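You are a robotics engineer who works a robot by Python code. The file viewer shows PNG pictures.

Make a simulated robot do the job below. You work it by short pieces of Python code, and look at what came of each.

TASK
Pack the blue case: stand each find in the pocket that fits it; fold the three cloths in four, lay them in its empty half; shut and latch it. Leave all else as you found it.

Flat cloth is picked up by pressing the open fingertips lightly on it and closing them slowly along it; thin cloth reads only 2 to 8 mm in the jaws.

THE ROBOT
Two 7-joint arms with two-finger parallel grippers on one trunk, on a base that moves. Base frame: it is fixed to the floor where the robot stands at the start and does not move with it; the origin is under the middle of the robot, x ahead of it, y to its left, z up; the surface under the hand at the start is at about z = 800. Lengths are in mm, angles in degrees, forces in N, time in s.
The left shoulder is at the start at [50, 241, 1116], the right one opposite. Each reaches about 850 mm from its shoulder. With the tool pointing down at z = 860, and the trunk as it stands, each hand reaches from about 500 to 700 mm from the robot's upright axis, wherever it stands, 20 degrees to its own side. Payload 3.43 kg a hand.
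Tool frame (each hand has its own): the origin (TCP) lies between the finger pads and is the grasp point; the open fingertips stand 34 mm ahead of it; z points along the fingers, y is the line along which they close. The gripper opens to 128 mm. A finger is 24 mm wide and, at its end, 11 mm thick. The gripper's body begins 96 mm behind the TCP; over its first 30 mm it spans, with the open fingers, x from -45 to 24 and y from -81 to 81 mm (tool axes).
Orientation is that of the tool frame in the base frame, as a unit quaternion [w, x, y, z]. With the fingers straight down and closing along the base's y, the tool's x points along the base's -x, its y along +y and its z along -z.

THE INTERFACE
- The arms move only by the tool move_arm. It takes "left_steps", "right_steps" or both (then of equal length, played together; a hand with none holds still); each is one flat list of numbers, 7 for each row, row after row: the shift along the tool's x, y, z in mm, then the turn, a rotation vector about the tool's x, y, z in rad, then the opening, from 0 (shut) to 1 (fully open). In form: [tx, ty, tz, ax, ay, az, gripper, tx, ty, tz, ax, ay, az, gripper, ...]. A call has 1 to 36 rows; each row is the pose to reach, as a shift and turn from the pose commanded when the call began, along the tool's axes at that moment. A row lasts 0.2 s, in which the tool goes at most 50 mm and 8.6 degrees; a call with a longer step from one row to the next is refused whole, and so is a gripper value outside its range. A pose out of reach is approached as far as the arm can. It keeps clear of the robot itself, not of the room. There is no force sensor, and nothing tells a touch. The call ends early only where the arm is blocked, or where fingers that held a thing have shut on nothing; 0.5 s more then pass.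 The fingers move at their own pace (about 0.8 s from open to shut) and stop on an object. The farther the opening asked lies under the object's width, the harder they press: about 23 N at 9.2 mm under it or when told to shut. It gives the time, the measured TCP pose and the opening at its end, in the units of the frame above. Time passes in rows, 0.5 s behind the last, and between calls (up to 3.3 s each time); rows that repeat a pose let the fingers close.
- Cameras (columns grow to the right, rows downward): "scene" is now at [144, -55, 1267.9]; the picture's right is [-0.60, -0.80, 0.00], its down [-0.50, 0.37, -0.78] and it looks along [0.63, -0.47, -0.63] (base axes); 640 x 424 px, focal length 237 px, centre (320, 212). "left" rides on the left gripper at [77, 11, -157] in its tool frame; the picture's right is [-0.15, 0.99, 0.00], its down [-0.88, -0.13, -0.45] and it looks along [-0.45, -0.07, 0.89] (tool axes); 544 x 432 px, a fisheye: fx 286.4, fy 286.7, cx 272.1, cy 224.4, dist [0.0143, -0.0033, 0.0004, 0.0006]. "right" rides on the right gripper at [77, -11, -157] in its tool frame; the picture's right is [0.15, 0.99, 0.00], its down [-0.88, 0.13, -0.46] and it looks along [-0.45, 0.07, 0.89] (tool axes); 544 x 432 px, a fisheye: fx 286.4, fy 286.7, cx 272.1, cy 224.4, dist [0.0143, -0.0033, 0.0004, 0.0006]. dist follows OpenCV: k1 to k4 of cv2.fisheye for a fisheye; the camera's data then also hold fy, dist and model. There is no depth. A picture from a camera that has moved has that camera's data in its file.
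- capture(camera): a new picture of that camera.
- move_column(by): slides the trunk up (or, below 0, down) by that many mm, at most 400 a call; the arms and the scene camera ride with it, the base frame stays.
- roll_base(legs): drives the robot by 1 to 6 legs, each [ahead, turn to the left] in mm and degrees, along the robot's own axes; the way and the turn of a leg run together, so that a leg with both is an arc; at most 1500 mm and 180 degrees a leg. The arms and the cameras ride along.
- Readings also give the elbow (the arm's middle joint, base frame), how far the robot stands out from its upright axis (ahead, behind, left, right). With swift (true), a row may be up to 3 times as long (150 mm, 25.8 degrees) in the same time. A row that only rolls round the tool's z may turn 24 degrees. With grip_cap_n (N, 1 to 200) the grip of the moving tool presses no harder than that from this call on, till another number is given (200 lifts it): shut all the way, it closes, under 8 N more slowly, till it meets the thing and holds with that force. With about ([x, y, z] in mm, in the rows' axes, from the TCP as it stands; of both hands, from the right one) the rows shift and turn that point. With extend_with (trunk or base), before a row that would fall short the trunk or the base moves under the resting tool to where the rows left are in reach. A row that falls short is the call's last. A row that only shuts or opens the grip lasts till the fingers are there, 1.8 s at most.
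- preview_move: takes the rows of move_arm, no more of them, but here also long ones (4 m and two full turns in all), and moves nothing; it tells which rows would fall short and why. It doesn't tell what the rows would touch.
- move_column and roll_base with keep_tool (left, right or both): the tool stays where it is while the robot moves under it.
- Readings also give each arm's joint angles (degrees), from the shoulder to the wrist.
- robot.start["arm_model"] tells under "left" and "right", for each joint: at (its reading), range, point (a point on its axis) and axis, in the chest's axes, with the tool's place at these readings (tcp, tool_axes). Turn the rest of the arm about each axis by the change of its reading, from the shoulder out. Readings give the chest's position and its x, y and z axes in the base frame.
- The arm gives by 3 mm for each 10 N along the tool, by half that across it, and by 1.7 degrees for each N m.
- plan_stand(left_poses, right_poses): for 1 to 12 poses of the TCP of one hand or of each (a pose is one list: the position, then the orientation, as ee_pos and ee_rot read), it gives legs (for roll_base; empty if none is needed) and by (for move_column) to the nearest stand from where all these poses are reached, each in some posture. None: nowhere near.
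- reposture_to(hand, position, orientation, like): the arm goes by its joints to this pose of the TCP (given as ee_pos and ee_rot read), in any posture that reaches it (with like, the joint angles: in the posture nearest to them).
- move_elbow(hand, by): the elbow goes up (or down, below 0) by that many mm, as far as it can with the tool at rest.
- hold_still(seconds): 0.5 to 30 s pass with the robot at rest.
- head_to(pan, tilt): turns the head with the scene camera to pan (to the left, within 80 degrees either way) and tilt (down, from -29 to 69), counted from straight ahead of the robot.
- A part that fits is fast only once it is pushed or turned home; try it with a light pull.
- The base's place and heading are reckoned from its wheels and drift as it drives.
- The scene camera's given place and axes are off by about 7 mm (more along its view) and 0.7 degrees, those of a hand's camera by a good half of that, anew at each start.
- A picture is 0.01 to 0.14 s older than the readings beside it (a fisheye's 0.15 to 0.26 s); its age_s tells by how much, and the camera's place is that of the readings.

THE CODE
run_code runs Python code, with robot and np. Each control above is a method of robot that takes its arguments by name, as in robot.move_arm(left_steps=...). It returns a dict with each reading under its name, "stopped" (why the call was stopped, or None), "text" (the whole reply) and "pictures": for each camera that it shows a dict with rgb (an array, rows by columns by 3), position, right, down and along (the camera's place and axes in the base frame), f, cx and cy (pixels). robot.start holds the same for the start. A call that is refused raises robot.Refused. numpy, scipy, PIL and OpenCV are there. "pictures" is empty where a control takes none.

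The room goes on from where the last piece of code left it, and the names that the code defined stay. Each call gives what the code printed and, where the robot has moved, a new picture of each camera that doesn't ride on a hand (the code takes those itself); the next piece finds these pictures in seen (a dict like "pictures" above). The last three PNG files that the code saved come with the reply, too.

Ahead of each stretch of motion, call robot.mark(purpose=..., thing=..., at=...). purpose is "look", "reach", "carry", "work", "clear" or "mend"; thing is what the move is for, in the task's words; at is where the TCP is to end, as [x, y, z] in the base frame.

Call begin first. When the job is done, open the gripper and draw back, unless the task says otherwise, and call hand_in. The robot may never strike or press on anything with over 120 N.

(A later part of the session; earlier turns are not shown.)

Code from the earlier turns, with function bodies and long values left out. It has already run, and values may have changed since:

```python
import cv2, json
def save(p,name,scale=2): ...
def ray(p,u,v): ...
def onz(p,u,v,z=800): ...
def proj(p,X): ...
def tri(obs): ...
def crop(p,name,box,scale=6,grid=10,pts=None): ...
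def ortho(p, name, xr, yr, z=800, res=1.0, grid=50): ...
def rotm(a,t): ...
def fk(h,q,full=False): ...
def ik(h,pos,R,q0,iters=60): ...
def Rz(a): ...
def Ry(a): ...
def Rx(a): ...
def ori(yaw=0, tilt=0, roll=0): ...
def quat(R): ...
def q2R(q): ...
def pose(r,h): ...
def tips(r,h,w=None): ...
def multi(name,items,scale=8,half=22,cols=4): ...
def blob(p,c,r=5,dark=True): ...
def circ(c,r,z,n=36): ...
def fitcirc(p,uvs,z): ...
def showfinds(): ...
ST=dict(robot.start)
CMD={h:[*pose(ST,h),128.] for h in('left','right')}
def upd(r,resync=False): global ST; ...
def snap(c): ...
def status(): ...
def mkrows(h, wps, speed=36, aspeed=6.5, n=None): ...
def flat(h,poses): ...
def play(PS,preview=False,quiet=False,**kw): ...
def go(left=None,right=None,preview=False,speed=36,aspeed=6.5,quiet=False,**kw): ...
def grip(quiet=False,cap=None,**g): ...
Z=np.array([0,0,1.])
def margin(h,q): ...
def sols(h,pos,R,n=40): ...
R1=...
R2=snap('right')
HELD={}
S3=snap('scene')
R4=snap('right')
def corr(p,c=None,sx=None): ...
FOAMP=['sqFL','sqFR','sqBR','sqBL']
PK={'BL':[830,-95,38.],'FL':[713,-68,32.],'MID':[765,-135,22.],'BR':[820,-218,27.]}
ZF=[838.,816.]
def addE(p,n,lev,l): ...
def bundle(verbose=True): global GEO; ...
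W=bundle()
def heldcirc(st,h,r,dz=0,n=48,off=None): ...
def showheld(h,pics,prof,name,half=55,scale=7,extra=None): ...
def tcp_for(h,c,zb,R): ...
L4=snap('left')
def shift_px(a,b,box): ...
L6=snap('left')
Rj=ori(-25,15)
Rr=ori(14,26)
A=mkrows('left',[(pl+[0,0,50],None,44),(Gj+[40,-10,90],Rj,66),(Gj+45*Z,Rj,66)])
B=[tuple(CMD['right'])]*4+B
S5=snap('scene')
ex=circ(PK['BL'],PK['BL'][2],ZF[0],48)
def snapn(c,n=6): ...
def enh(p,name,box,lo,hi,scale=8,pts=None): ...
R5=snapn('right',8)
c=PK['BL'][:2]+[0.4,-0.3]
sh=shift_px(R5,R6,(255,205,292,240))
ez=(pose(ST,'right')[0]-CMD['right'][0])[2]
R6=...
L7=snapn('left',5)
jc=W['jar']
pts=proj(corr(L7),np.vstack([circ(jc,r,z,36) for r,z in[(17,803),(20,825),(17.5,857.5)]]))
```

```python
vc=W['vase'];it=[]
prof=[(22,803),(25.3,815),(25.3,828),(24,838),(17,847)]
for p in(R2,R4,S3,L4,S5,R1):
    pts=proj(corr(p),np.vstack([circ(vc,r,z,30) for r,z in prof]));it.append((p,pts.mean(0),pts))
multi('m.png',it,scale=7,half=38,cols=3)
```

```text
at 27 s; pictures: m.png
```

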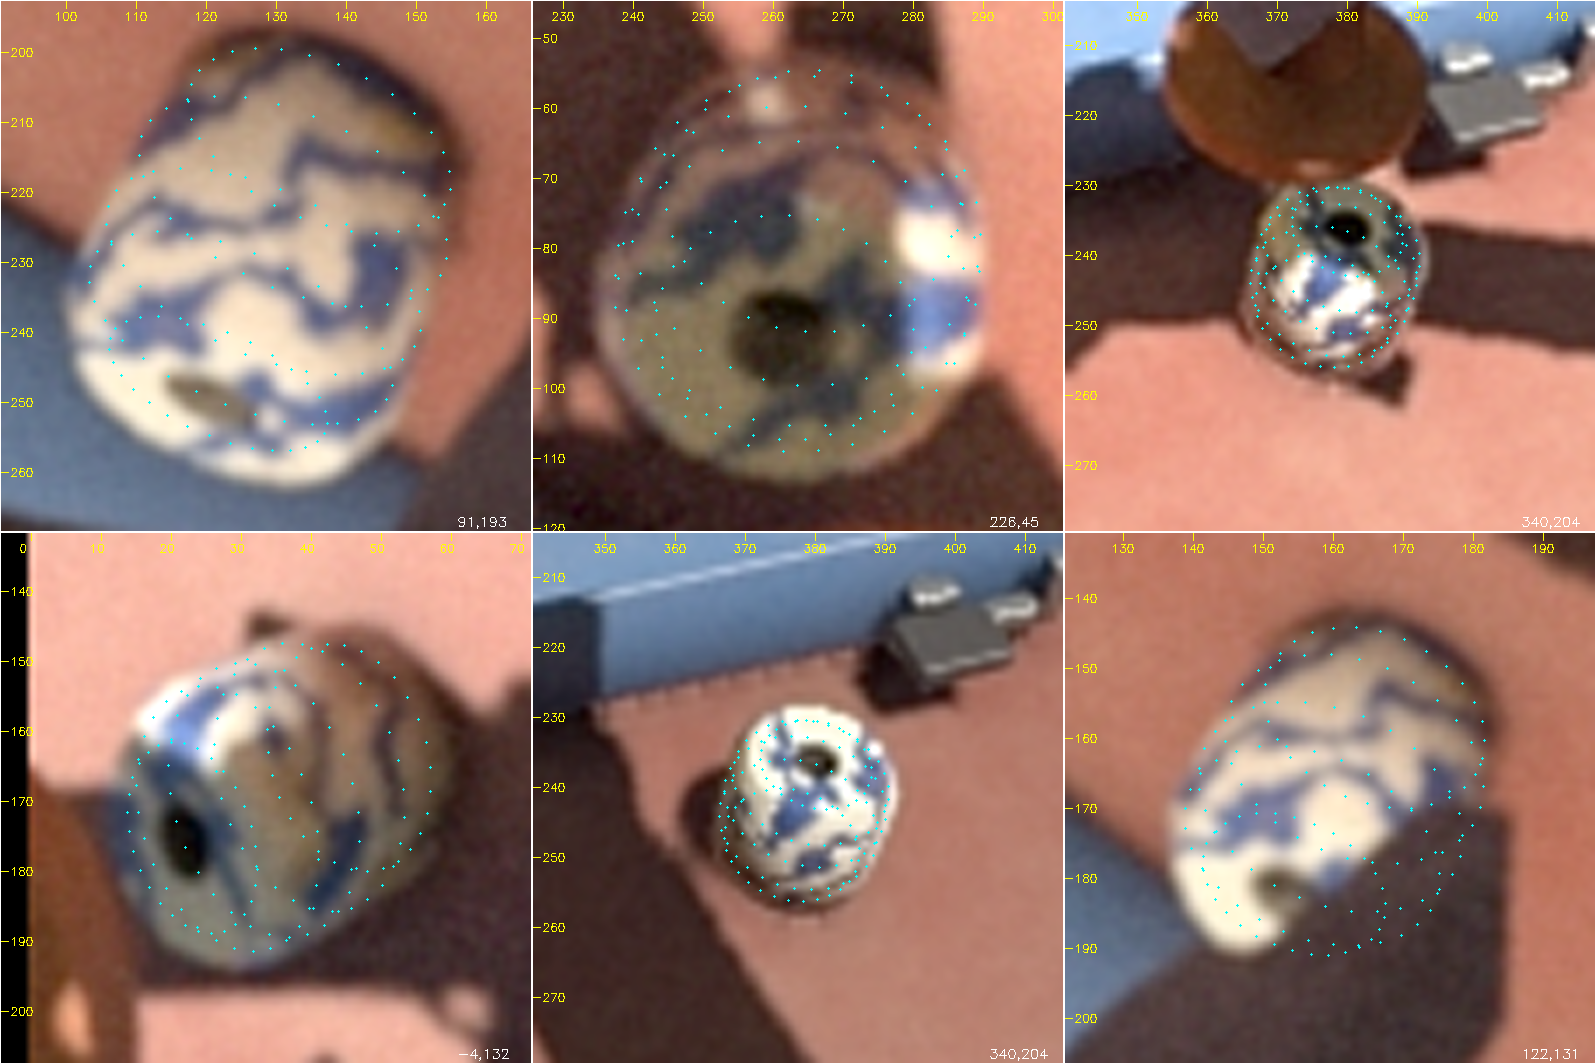

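```python
robot.mark(purpose='clear',thing='terracotta flask',at=[840,-100,960])
grip(right=52,quiet=True)
Rv=ori(2,22);Gv=np.r_[W['vase'][:2],839.5]-24*Rv[:,2]
Gj=np.r_[W['jar'][:2]+[0,-0.3],840]-24*Rj[:,2]
pr=CMD['right'][0]
robot.mark(purpose='reach',thing='green jar and blue-and-white find',at=[float(x) for x in Gj])
B=mkrows('right',[(pr+[-12,-3,55],None,56),(Gv+[90,50,105],Rv,80),(Gv+42*Z,Rv,80)])
A=mkrows('left',[(Gj,Rj,62,10)])
play({'left':A,'right':B})
grip(left=0,cap=12)
L8=snapn('left',4);R7=snapn('right',4)
p,R=pose(ST,'left');HELD['left']=dict(base=R.T@(np.r_[W['jar'][:2],802.5]-p),up=R.T@Z);print(HELD['left'])
showheld('left',[L8],[(18,0),(20.3,12),(18.5,54)],'a.png',half=55,scale=9)
pts=proj(corr(R7),np.vstack([circ(vc,r,z,36) for r,z in[(25.7,808),(25.7,838),(5,849.5)]]))
multi('b.png',[(R7,pts.mean(0),pts)],scale=9,half=55,cols=1)
```

```text
left [509.8 -10.  863.7] err [-0.23 -0.33  0.52] ang 0.3 w 63.2 q [90.3, 28.6, -96.1, 133.8, 70.9, -85.5, 91.3] elb [564.0, 296.0, 1116.0]
right [ 533.8 -305.2  904.1] err [0.43 0.11 0.35] ang 0.3 w 80.0 q [98.0, 66.2, -97.5, 135.8, 73.0, -76.1, 60.4] elb [276.0, -557.0, 1134.0]
t 31.1 base [174.1, -15.2, -9.5] chest [173.7, -14.7, 1117.1] stopped None
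left [509.8 -10.1 863.7] err [-0.23 -0.43  0.52] ang 0.3 w 38.8 q [90.3, 28.5, -96.1, 133.8, 70.9, -85.5, 91.3] elb [564.0, 296.0, 1116.0]
right [ 533.7 -305.1  904.2] err [0.33 0.21 0.45] ang 0.4 w 80.0 q [98.0, 66.2, -97.4, 135.8, 73.0, -76.1, 60.5] elb [276.0, -557.0, 1134.0]
t 32.8 base [174.1, -15.2, -9.5] chest [173.7, -14.7, 1117.1] stopped None
{'base': array([10.05,  0.95, 60.68]), 'up': array([-0.26, -0.  , -0.97])}
at 33 s; pictures: scene, a.png, b.png
```

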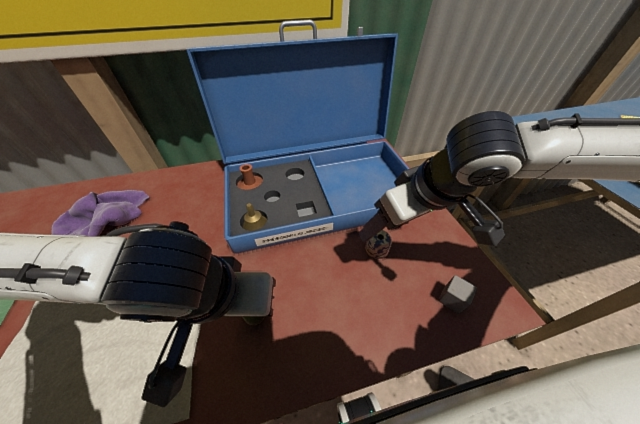

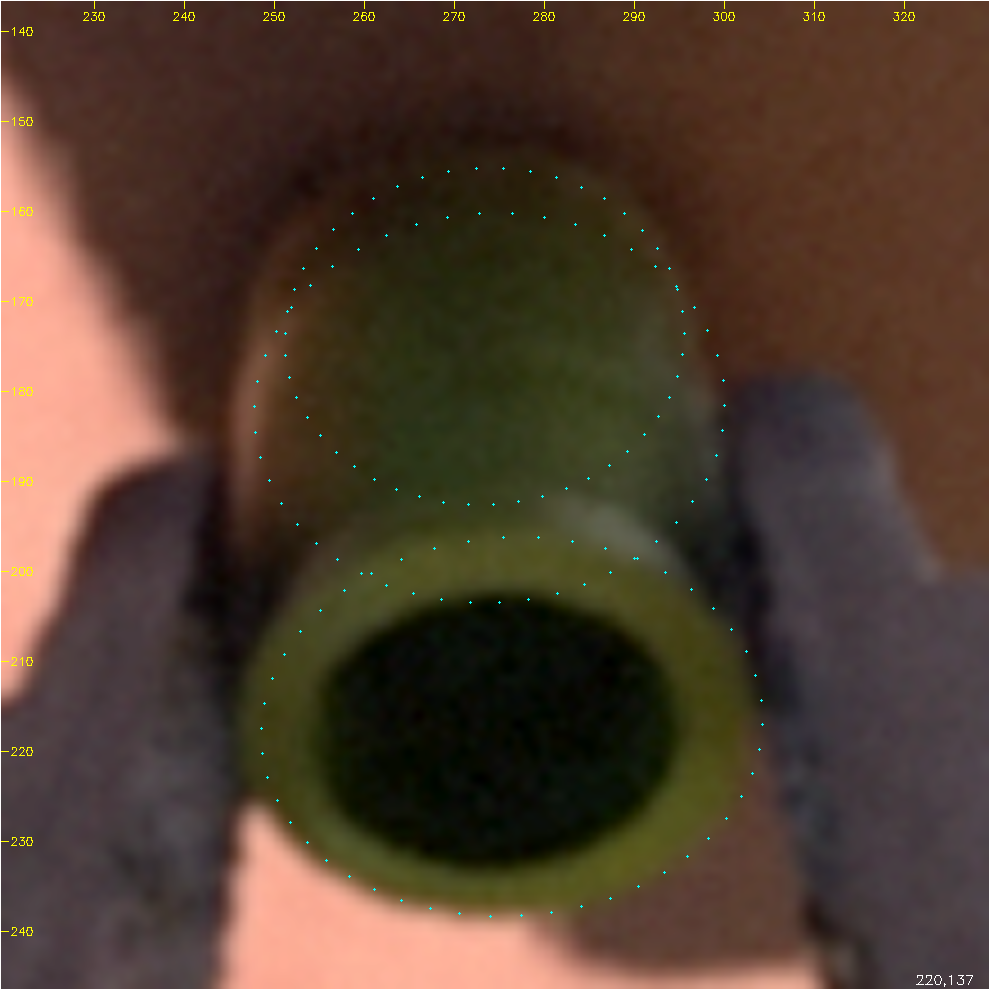

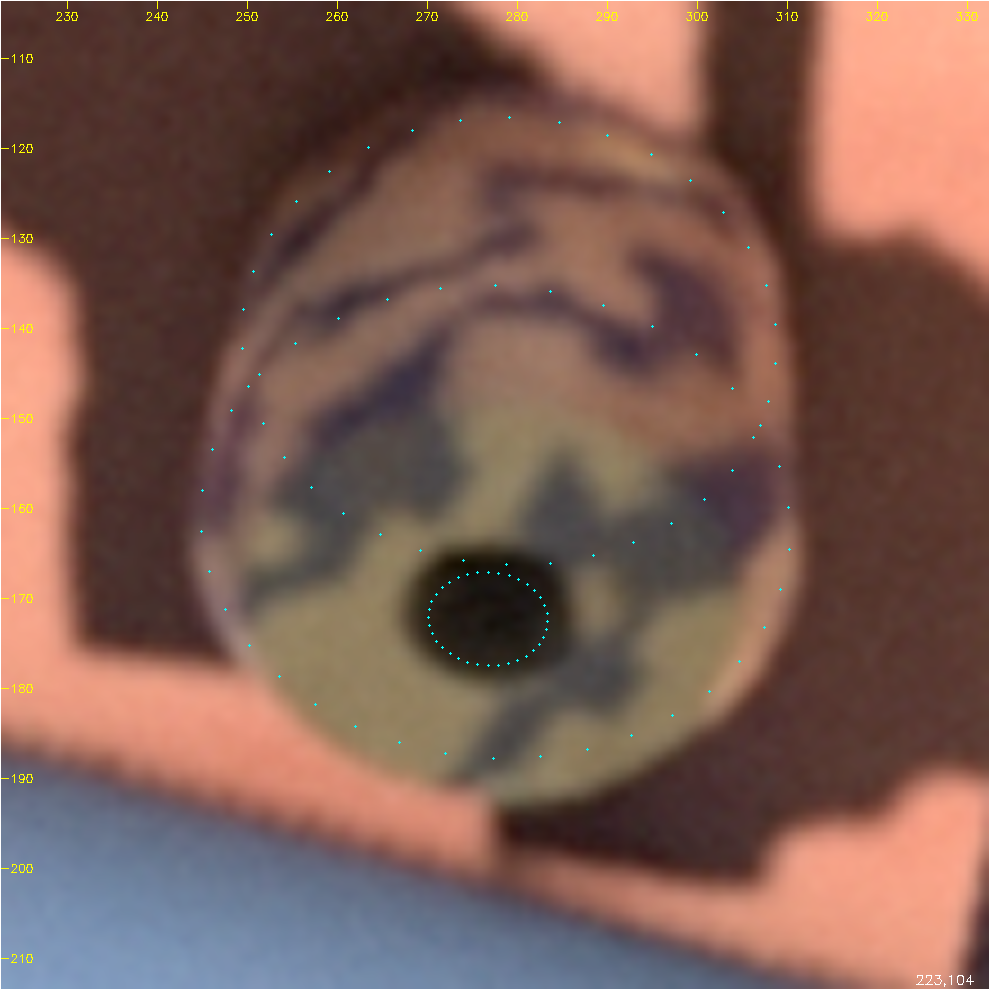

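```python
HELD['left']['base']=np.array([10.05,-0.1,60.68])
Rl=ori(-22,15)
robot.mark(purpose='carry',thing='green jar to its pocket',at=[float(x) for x in tcp_for('left',PK['MID'],818,Rl)])
A=mkrows('left',[(Gj+[5,-3,55],None,0,25),(tcp_for('left',[665,-100],907,Rl),Rl,0),(tcp_for('left',PK['MID']+[-10,0,0],895,Rl),Rl,0),(tcp_for('left',PK['MID'],850,Rl),Rl,0,18)])
B=mkrows('right',[(Gv+[0,0.2,0],Rv,74,10)])
play({'left':A,'right':B})
grip(right=0,cap=12)
L9=snapn('left',4);R8=snapn('right',4)
p,R=pose(ST,'right');HELD['right']=dict(base=R.T@(np.r_[W['vase'][:2],802.5]-p),up=R.T@Z);print(HELD['right'])
ex=circ(PK['MID'],PK['MID'][2],ZF[0],48)
showheld('left',[L9],[(19,0),(20.5,12),(13,55)],'a.png',half=55,scale=9,extra=ex)
showheld('right',[R8],[(26,3),(26,36),(6.5,47)],'b.png',half=60,scale=8)
save(L9,'c.png')
```

```text
left [ 769.8 -127.9  911. ] err [ 0.55  0.5  -0.21] ang 0.1 w 38.8 q [92.4, 3.0, -89.6, 58.5, 81.3, -80.8, 43.9] elb [569.0, 159.0, 1129.0]
right [ 533.7 -304.7  861.8] err [0.33 0.41 0.05] ang 0.3 w 74.0 q [92.2, 65.7, -100.8, 135.3, 64.6, -72.2, 62.7] elb [279.1, -556.0, 1118.0]
t 35.8 base [174.1, -15.2, -9.5] chest [173.8, -14.7, 1116.4] stopped None
left [ 769.3 -128.2  911.2] err [ 0.05  0.2  -0.01] ang 0.0 w 38.8 q [92.4, 3.0, -89.5, 58.5, 81.3, -80.9, 44.0] elb [569.0, 159.0, 1129.0]
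right [ 534.  -305.1  861.7] err [ 0.63  0.01 -0.05] ang 0.3 w 51.2 q [92.2, 65.7, -100.8, 135.2, 64.7, -72.1, 62.6] elb [279.1, -556.0, 1118.0]
t 37.4 base [174.1, -15.2, -9.5] chest [173.8, -14.7, 1116.4] stopped None
{'base': array([14.58, -0.16, 57.98]), 'up': array([-0.38,  0.  , -0.93])}
at 37 s; pictures: scene, a.png, b.png, c.png
```

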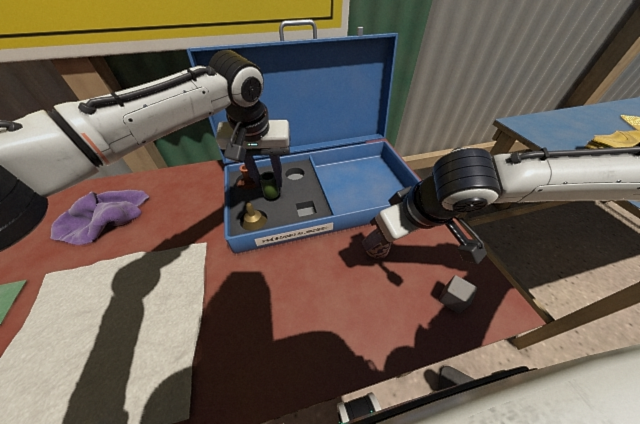

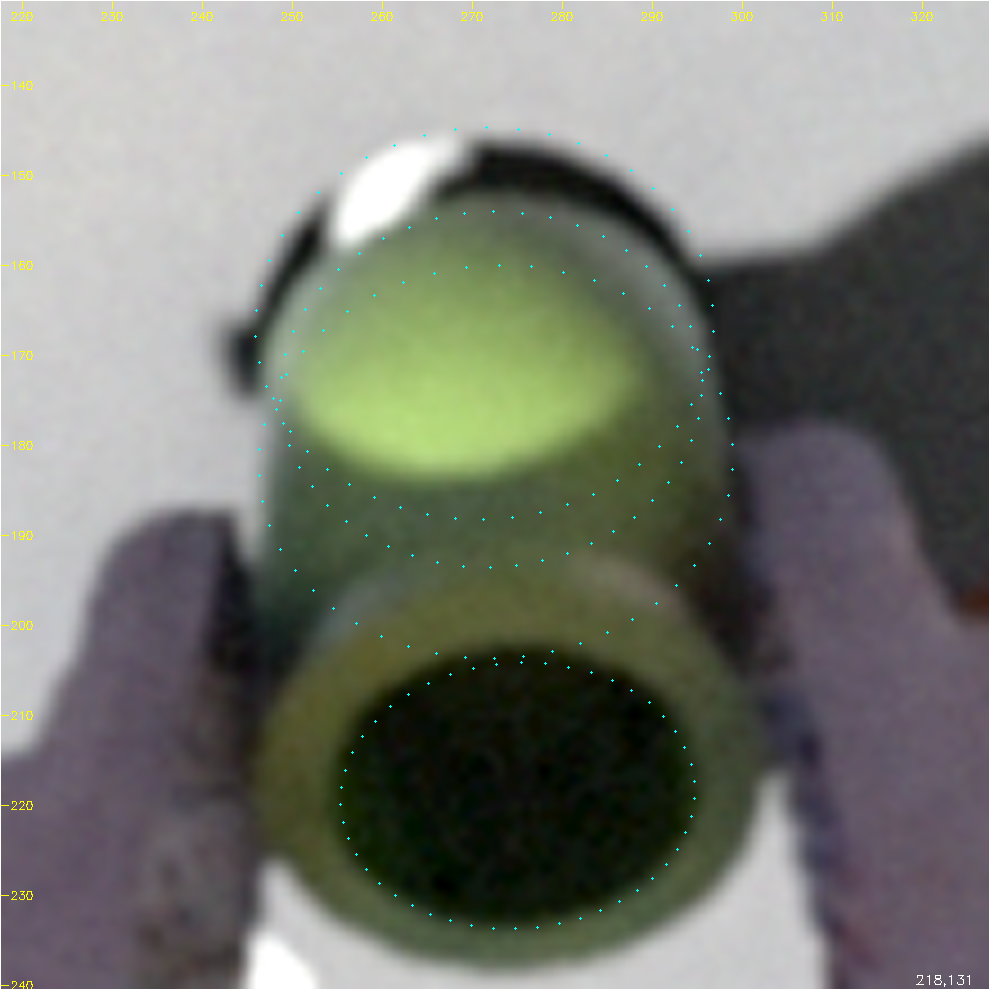

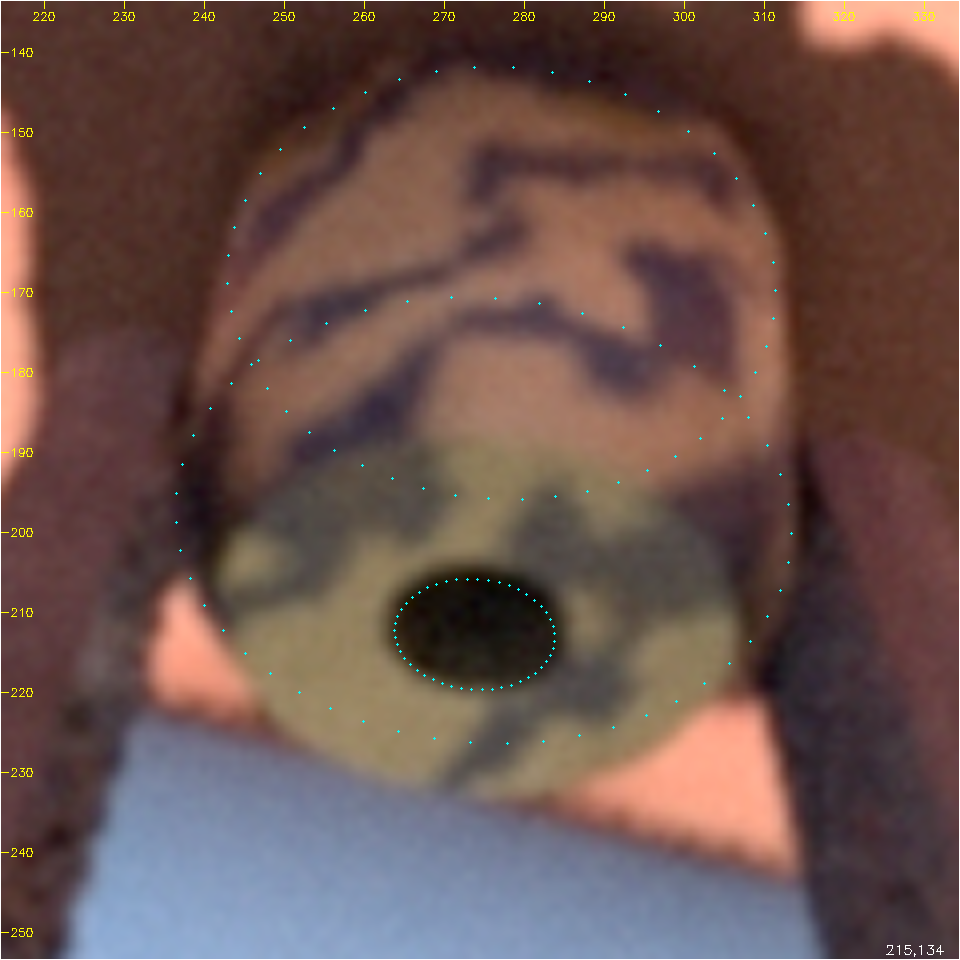

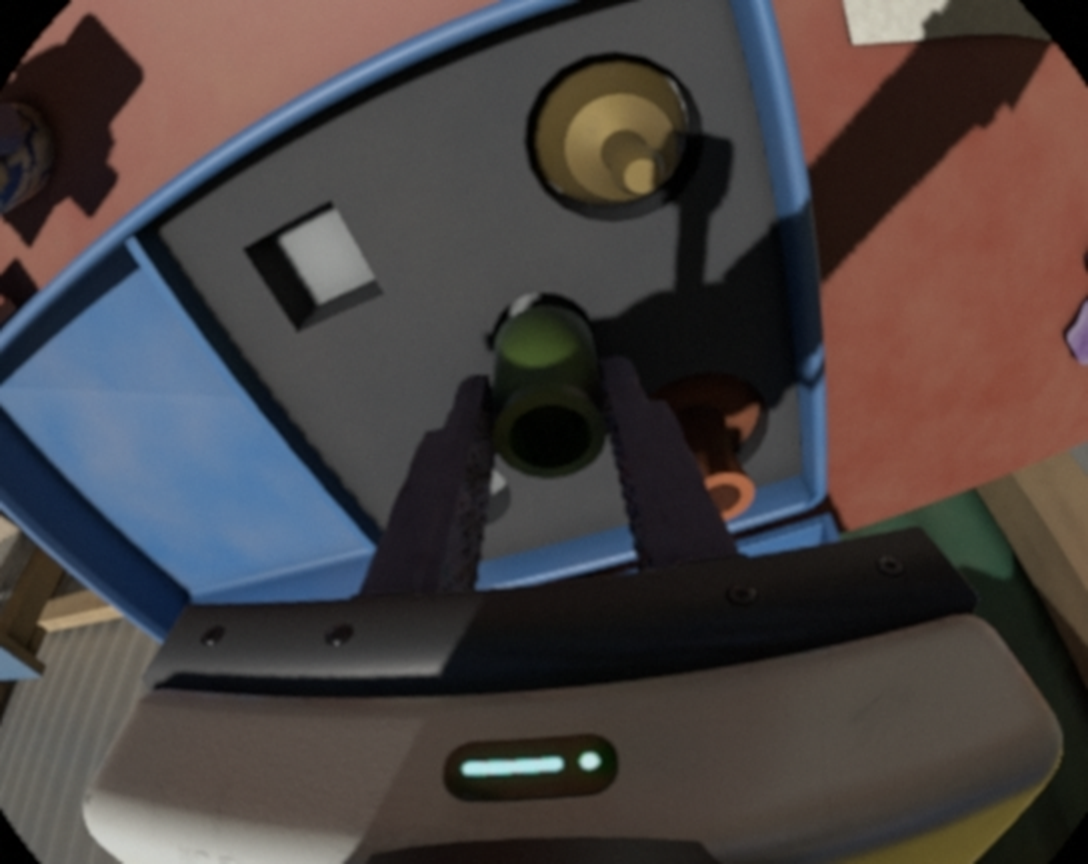

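```python
def insert(h,c,R,ref,box,zf=817.5):
    e0=(pose(ST,h)[0]-CMD[h][0])[2]
    go(**{h:[(tcp_for(h,c,843,R),R,0,9),(tcp_for(h,c,833,R),R,0,7)]},quiet=True)
    p=snapn(h,2);sh=shift_px(ref,p,box);ez=(pose(ST,h)[0]-CMD[h][0])[2];print('entry',sh,ez,e0)
    if ez<1.3 and abs(sh[0])<=1 and abs(sh[1])<=1:
        go(**{h:[(tcp_for(h,c,zf,R),R,0,7)]});p=snapn(h,2);print('down',shift_px(ref,p,box));return True,p
    status();return False,p
c=PK['MID'][:2]+1.0*np.array([.93,-.37])
ok,L10=insert('left',c,Rl,L9,(256,196,294,236))
showheld('left',[L10],[(19,0),(13,55)],'a.png',half=55,scale=8,extra=ex)
```

```text
entry (0, 0, 0.99) -0.21351054250101242 -0.013510542500966949
left [ 769.8 -128.4  879.9] err [-0.38  0.37  1.19] ang 0.1 w 38.8 q [90.4, 3.0, -92.4, 58.5, 81.1, -77.3, 44.5] elb [569.0, 158.0, 1116.0]
right [ 533.9 -305.1  861.7] err [ 0.53  0.01 -0.05] ang 0.3 w 51.2 q [92.3, 65.7, -100.7, 135.2, 64.9, -72.2, 62.5] elb [279.0, -556.0, 1117.0]
t 39.4 base [174.1, -15.2, -9.5] chest [173.5, -14.6, 1115.1] stopped None
down (0, 0, 0.98)
at 39 s; pictures: scene, a.png
```

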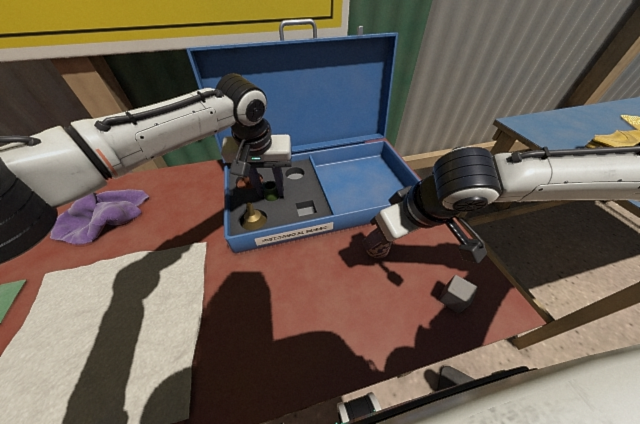

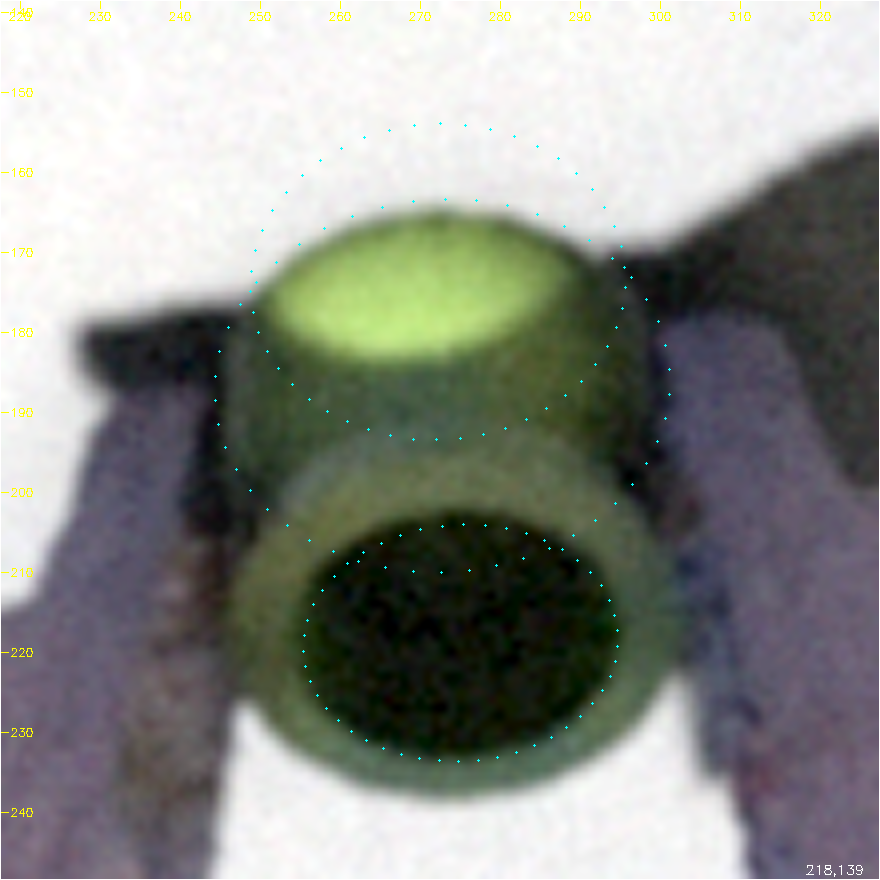

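```python
TH=-9.5
def T(u,v,z=0): return Rz(TH)@np.array([u,v,z],float)
def toT(X): return np.asarray(X,float)@Rz(TH)
robot.mark(purpose='clear',thing='green jar',at=[float(x) for x in T(620,270,1000)])
grip(left=56,quiet=True)
HELD['right']['base']=np.array([14.9,0.0,57.9])
Rr=ori(2,22)
pl=CMD['left'][0]
A=mkrows('left',[(pl+[-8,3,62],None,58),(T(720,110,985),None,60),(T(620,270,1000),ori(TH-10,10),60)])
B=mkrows('right',[(Gv+[-3,0,55],None,0,22),(tcp_for('right',[640,-275],895,Rr),Rr,0),(tcp_for('right',PK['BR']+[-25,-8,0],890,Rr),Rr,0),(tcp_for('right',PK['BR'],850,Rr),Rr,0,18)])
B=[tuple(CMD['right'])]*2+B
robot.mark(purpose='carry',thing='blue-and-white find to its pocket',at=[float(x) for x in tcp_for('right',PK['BR'],818,Rr)])
play({'left':A,'right':B})
R9=snapn('right',6);L11=snapn('left',2)
ex=circ(PK['BR'],PK['BR'][2],ZF[0],48)
pts=proj(corr(R9),np.vstack([ex]+[heldcirc(R9['st'],'right',r,dz) for r,dz in[(26,2),(6.5,47)]]))
enh(R9,'a.png',(220,110,340,230),3,70,9,pts)
save(R9,'b.png');save(L11,'c.png')
```

```text
left [ 655.6  163.9 1000.1] err [-0.46 -0.07  0.1 ] ang 0.2 w 58.8 q [102.6, 58.2, -83.3, 112.2, 95.9, -96.4, 45.0] elb [479.0, 434.0, 1158.0]
right [ 828.7 -216.2  910. ] err [-0.22  0.4   0.73] ang 0.3 w 51.2 q [93.4, 13.0, -94.4, 55.1, 83.1, -69.9, 32.6] elb [475.0, -362.0, 1133.0]
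t 44.4 base [174.1, -15.2, -9.5] chest [173.8, -14.7, 1116.6] stopped None
at 44 s; pictures: scene, a.png, b.png, c.png
```

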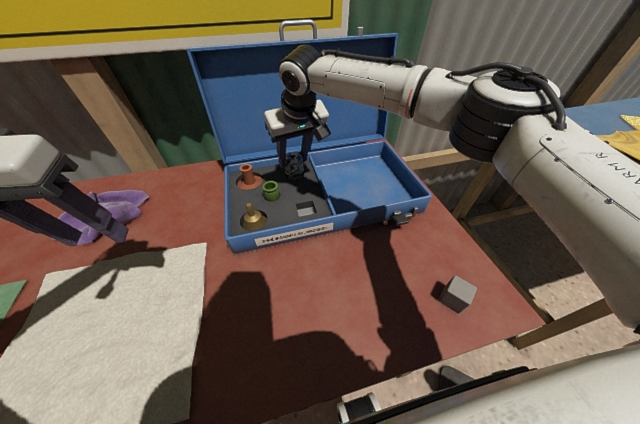

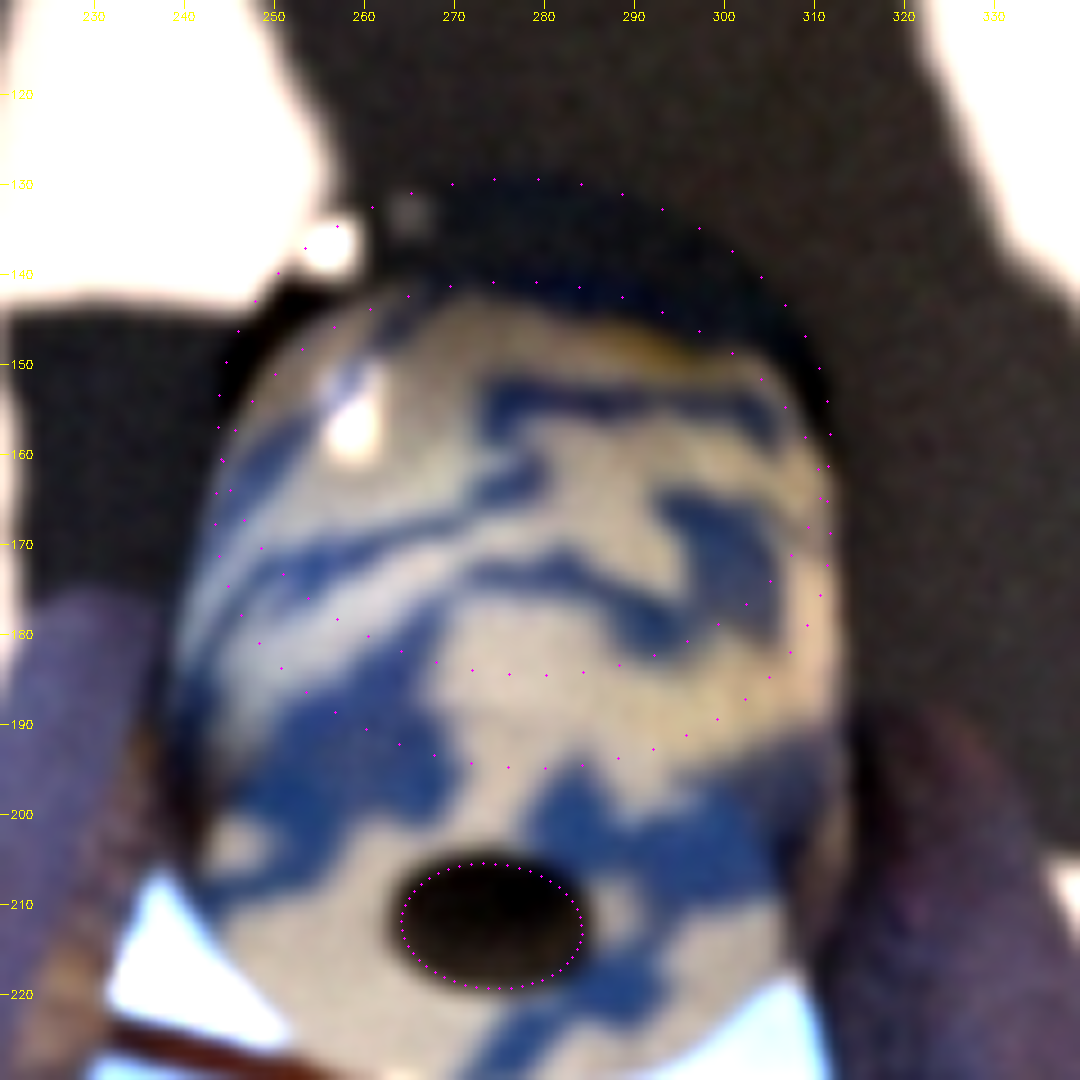

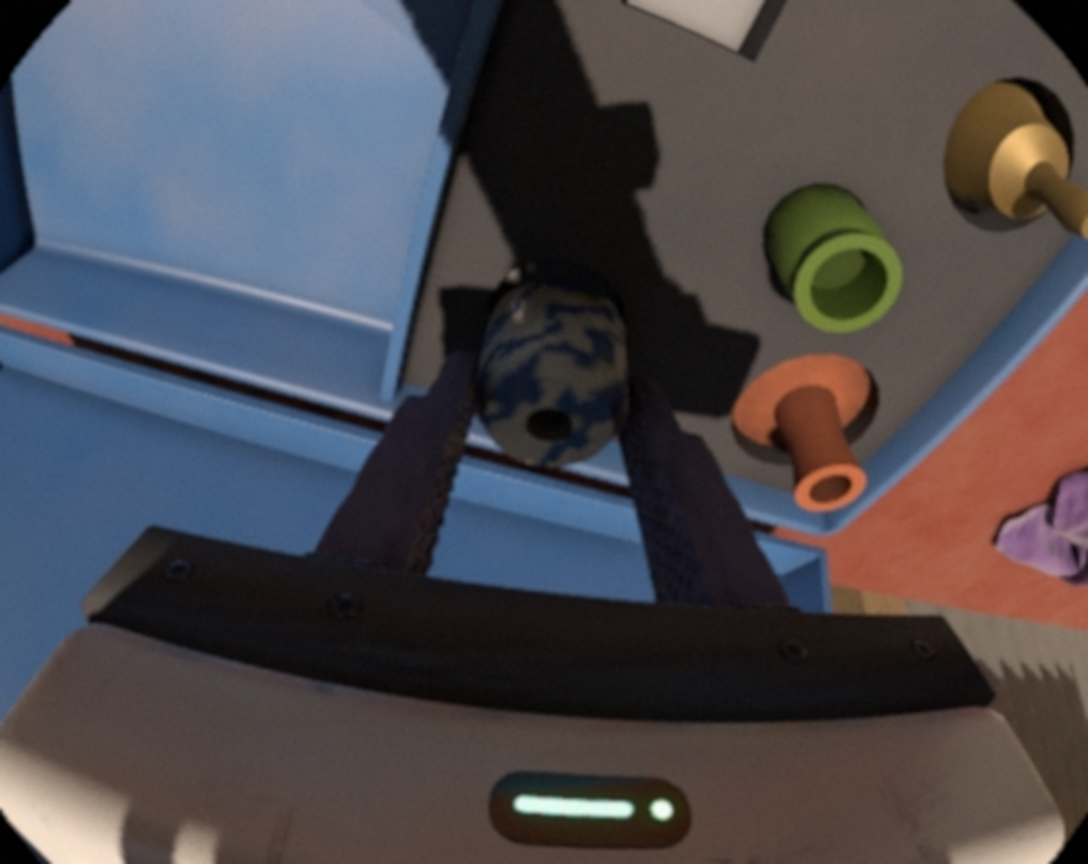

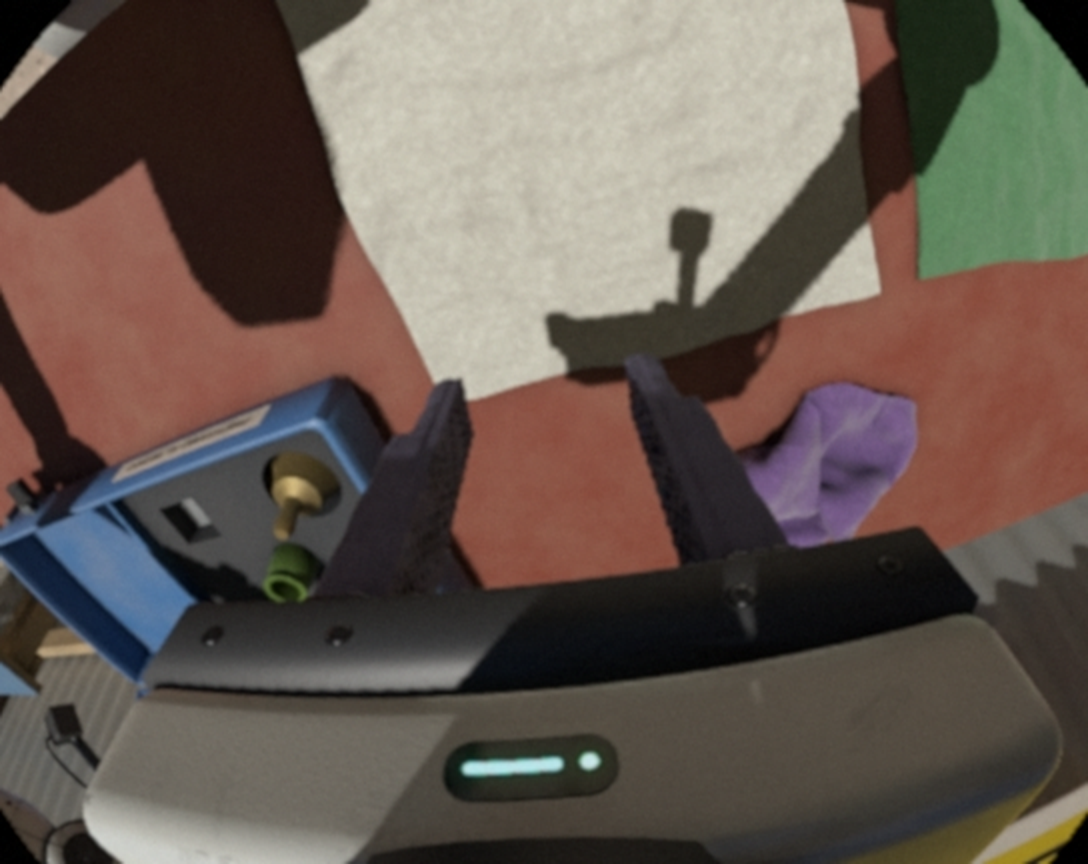

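```python
c=PK['BR'][:2]+[0.1,-0.3]
ok,R10=insert('right',c,Rr,R9,(255,185,295,225),zf=818)
showheld('right',[R10],[(26,2),(6.5,47)],'a.png',half=60,scale=7,extra=ex)
sc=(W['stA']+W['stC'])/2;d=W['stB']-W['stA'];d2=W['stC']-W['stB']
print(sc,np.degrees(np.arctan2(d[1],d[0])),np.degrees(np.arctan2(d2[1],d2[0]))-90,np.linalg.norm(d),np.linalg.norm(d2))
Rs=ori(25.8,-12);Gs=np.r_[sc[:2],839]-24*Rs[:,2]
pr=CMD['right'][0]
go(right=[(pr+[-12,-3,55],None,66),(Gs+[120,40,110],None,68),(Gs+45*Z,Rs,70),(Gs,Rs,70)],preview=True)
```

```text
entry (0, 0, 0.99) 0.0344165786858639 0.7344165786859094
left [ 655.6  163.9 1000. ] err [-0.46 -0.07  0.  ] ang 0.2 w 58.8 q [102.6, 58.2, -83.3, 112.2, 95.9, -96.4, 45.0] elb [479.0, 434.0, 1158.0]
right [ 828.7 -216.4  878.1] err [-0.32  0.5   0.83] ang 0.3 w 51.2 q [90.3, 13.0, -95.0, 55.1, 81.1, -67.3, 33.3] elb [476.0, -362.0, 1116.0]
t 46.3 base [174.1, -15.2, -9.5] chest [173.9, -14.8, 1116.6] stopped None
down (0, 0, 0.98)
[ 381.74 -373.35  846.78] 25.826074033830842 25.78350042754799 40.47440829664187 41.0435699271809
21 rows; every row is in reach
at 46 s; pictures: scene, a.png
```

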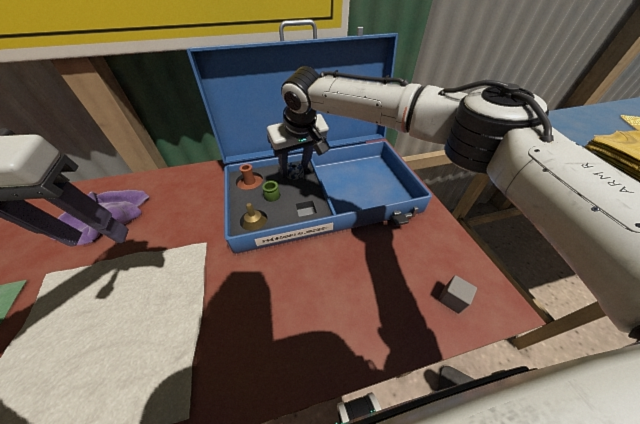

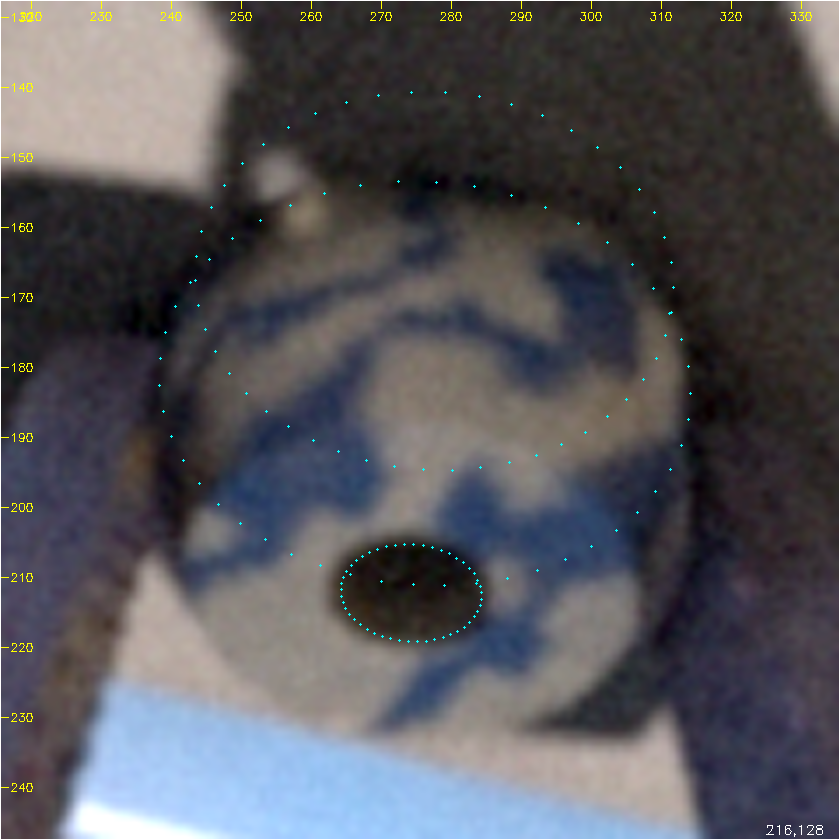

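```python
robot.mark(purpose='clear',thing='blue-and-white find',at=[float(x) for x in pr+[-12,-3,55]])
grip(right=65,quiet=True)
robot.mark(purpose='reach',thing='grey block (find)',at=[float(x) for x in Gs])
go(right=[(pr+[-12,-3,58],None,66),(Gs+[130,40,110],ori(20,0),68),(Gs+42*Z,Rs,70)])
R11=snapn('right',4)
def box(c,yaw,a,b,z,n=6):
    t=np.linspace(-1,1,n+1)[:-1];P_=np.vstack([np.c_[t,-1+0*t],np.c_[1+0*t,t],np.c_[-t,1+0*t],np.c_[-1+0*t,-t]])*[a,b]
    return np.c_[P_,np.zeros(len(P_))]@Rz(yaw).T+[c[0],c[1],z]
pts=proj(corr(R11),np.vstack([box(sc,25.8,20.5,20.5,z) for z in(802.5,847)]))
multi('a.png',[(R11,pts.mean(0),pts)],scale=10,half=50,cols=1)
```

```text
left [ 655.5  164.1 1000. ] err [-0.56  0.13  0.  ] ang 0.2 w 58.8 q [102.6, 58.2, -83.3, 112.2, 95.8, -96.4, 45.0] elb [479.0, 434.0, 1158.0]
right [ 385.8 -370.8  905.1] err [-0.43  0.38  0.62] ang 0.3 w 68.2 q [98.3, 76.2, -94.3, 136.6, 99.0, -101.9, 25.5] elb [223.0, -568.0, 1129.0]
t 50.7 base [174.1, -15.2, -9.5] chest [173.7, -14.7, 1116.6] stopped None
at 51 s; pictures: scene, a.png
```

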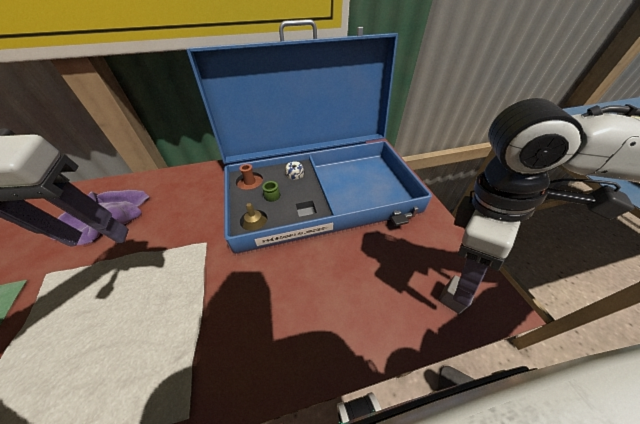

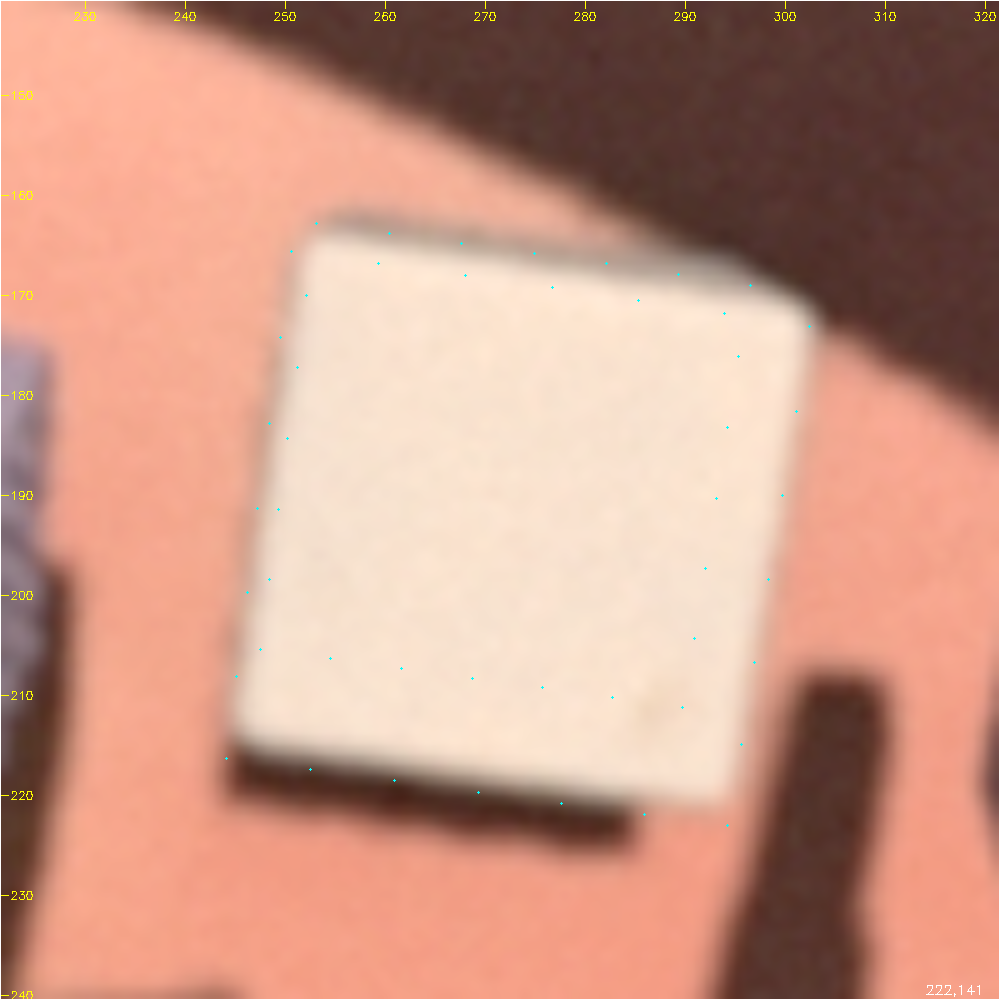

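```python
sc2=sc[:2]-1.1*np.array([np.cos(np.radians(25.8)),np.sin(np.radians(25.8))])+0.2*np.array([-.43,.9])
Gs=np.r_[sc2,839]-24*Rs[:,2]
go(right=[(Gs,Rs,62,14)],quiet=True)
grip(right=0,cap=14)
p,R=pose(ST,'right');HELD['right']=dict(base=R.T@(np.r_[sc2,802.5]-p),up=R.T@Z);print(HELD['right'])
HELD['right']['base'][1]=0.0
SQ=np.mean([W[n] for n in FOAMP],0);print(SQ)
Rr=ori(-9.7,-12)
robot.mark(purpose='carry',thing='grey block to the square pocket',at=[float(x) for x in tcp_for('right',SQ,818,Rr)])
go(right=[(Gs+[4,0,55],None,0,25),(tcp_for('right',[600,-250],888,Rr),ori(0,-12),0),(tcp_for('right',SQ+[-10,-4,0],882,Rr),Rr,0),(tcp_for('right',SQ,848,Rr),Rr,0,18)])
R12=snapn('right',5);S6=snapn('scene',3)
def heldbox(st,dz):
    p,R=pose(st,'right');Rb=R@ori(0,-12).T
    return (box([0,0],0,20.5,20.5,dz))@Rb.T+p+R@HELD['right']['base']
X=np.vstack([heldbox(R12['st'],0),heldbox(R12['st'],44.5),box(SQ,-9.7,22.2,22.2,ZF[0])])
pts=proj(corr(R12),X);multi('a.png',[(R12,pts.mean(0),pts)],scale=10,half=55,cols=1)
pts=proj(corr(S6),X);multi('b.png',[(S6,pts.mean(0),pts)],scale=16,half=28,cols=1)
save(R12,'c.png')
```

```text
left [ 655.5  164.  1000.1] err [-0.56  0.03  0.1 ] ang 0.2 w 58.8 q [102.6, 58.2, -83.3, 112.2, 95.8, -96.4, 45.0] elb [479.0, 434.0, 1158.0]
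right [ 385.2 -371.1  862.8] err [0.04 0.38 0.32] ang 0.2 w 41.8 q [94.9, 75.9, -100.8, 136.4, 91.5, -95.9, 25.2] elb [226.0, -568.0, 1121.0]
t 53.3 base [174.1, -15.2, -9.5] chest [173.7, -14.7, 1116.9] stopped None
{'base': array([-7.58, -0.39, 60.05]), 'up': array([ 0.21,  0.  , -0.98])}
[ 697.3  -193.84  838.52]
left [ 655.6  163.8 1000.1] err [-0.46 -0.17  0.1 ] ang 0.2 w 58.8 q [102.6, 58.2, -83.3, 112.2, 95.9, -96.4, 45.0] elb [479.0, 434.0, 1158.0]
right [ 702.4 -194.9  908.3] err [ 0.09 -0.21 -0.01] ang 0.2 w 41.8 q [95.0, 8.3, -96.3, 48.9, 105.1, -98.3, 40.4] elb [482.0, -338.0, 1141.0]
t 56.6 base [174.1, -15.2, -9.5] chest [173.8, -14.8, 1116.6] stopped None
at 57 s; pictures: scene, a.png, b.png, c.png
```

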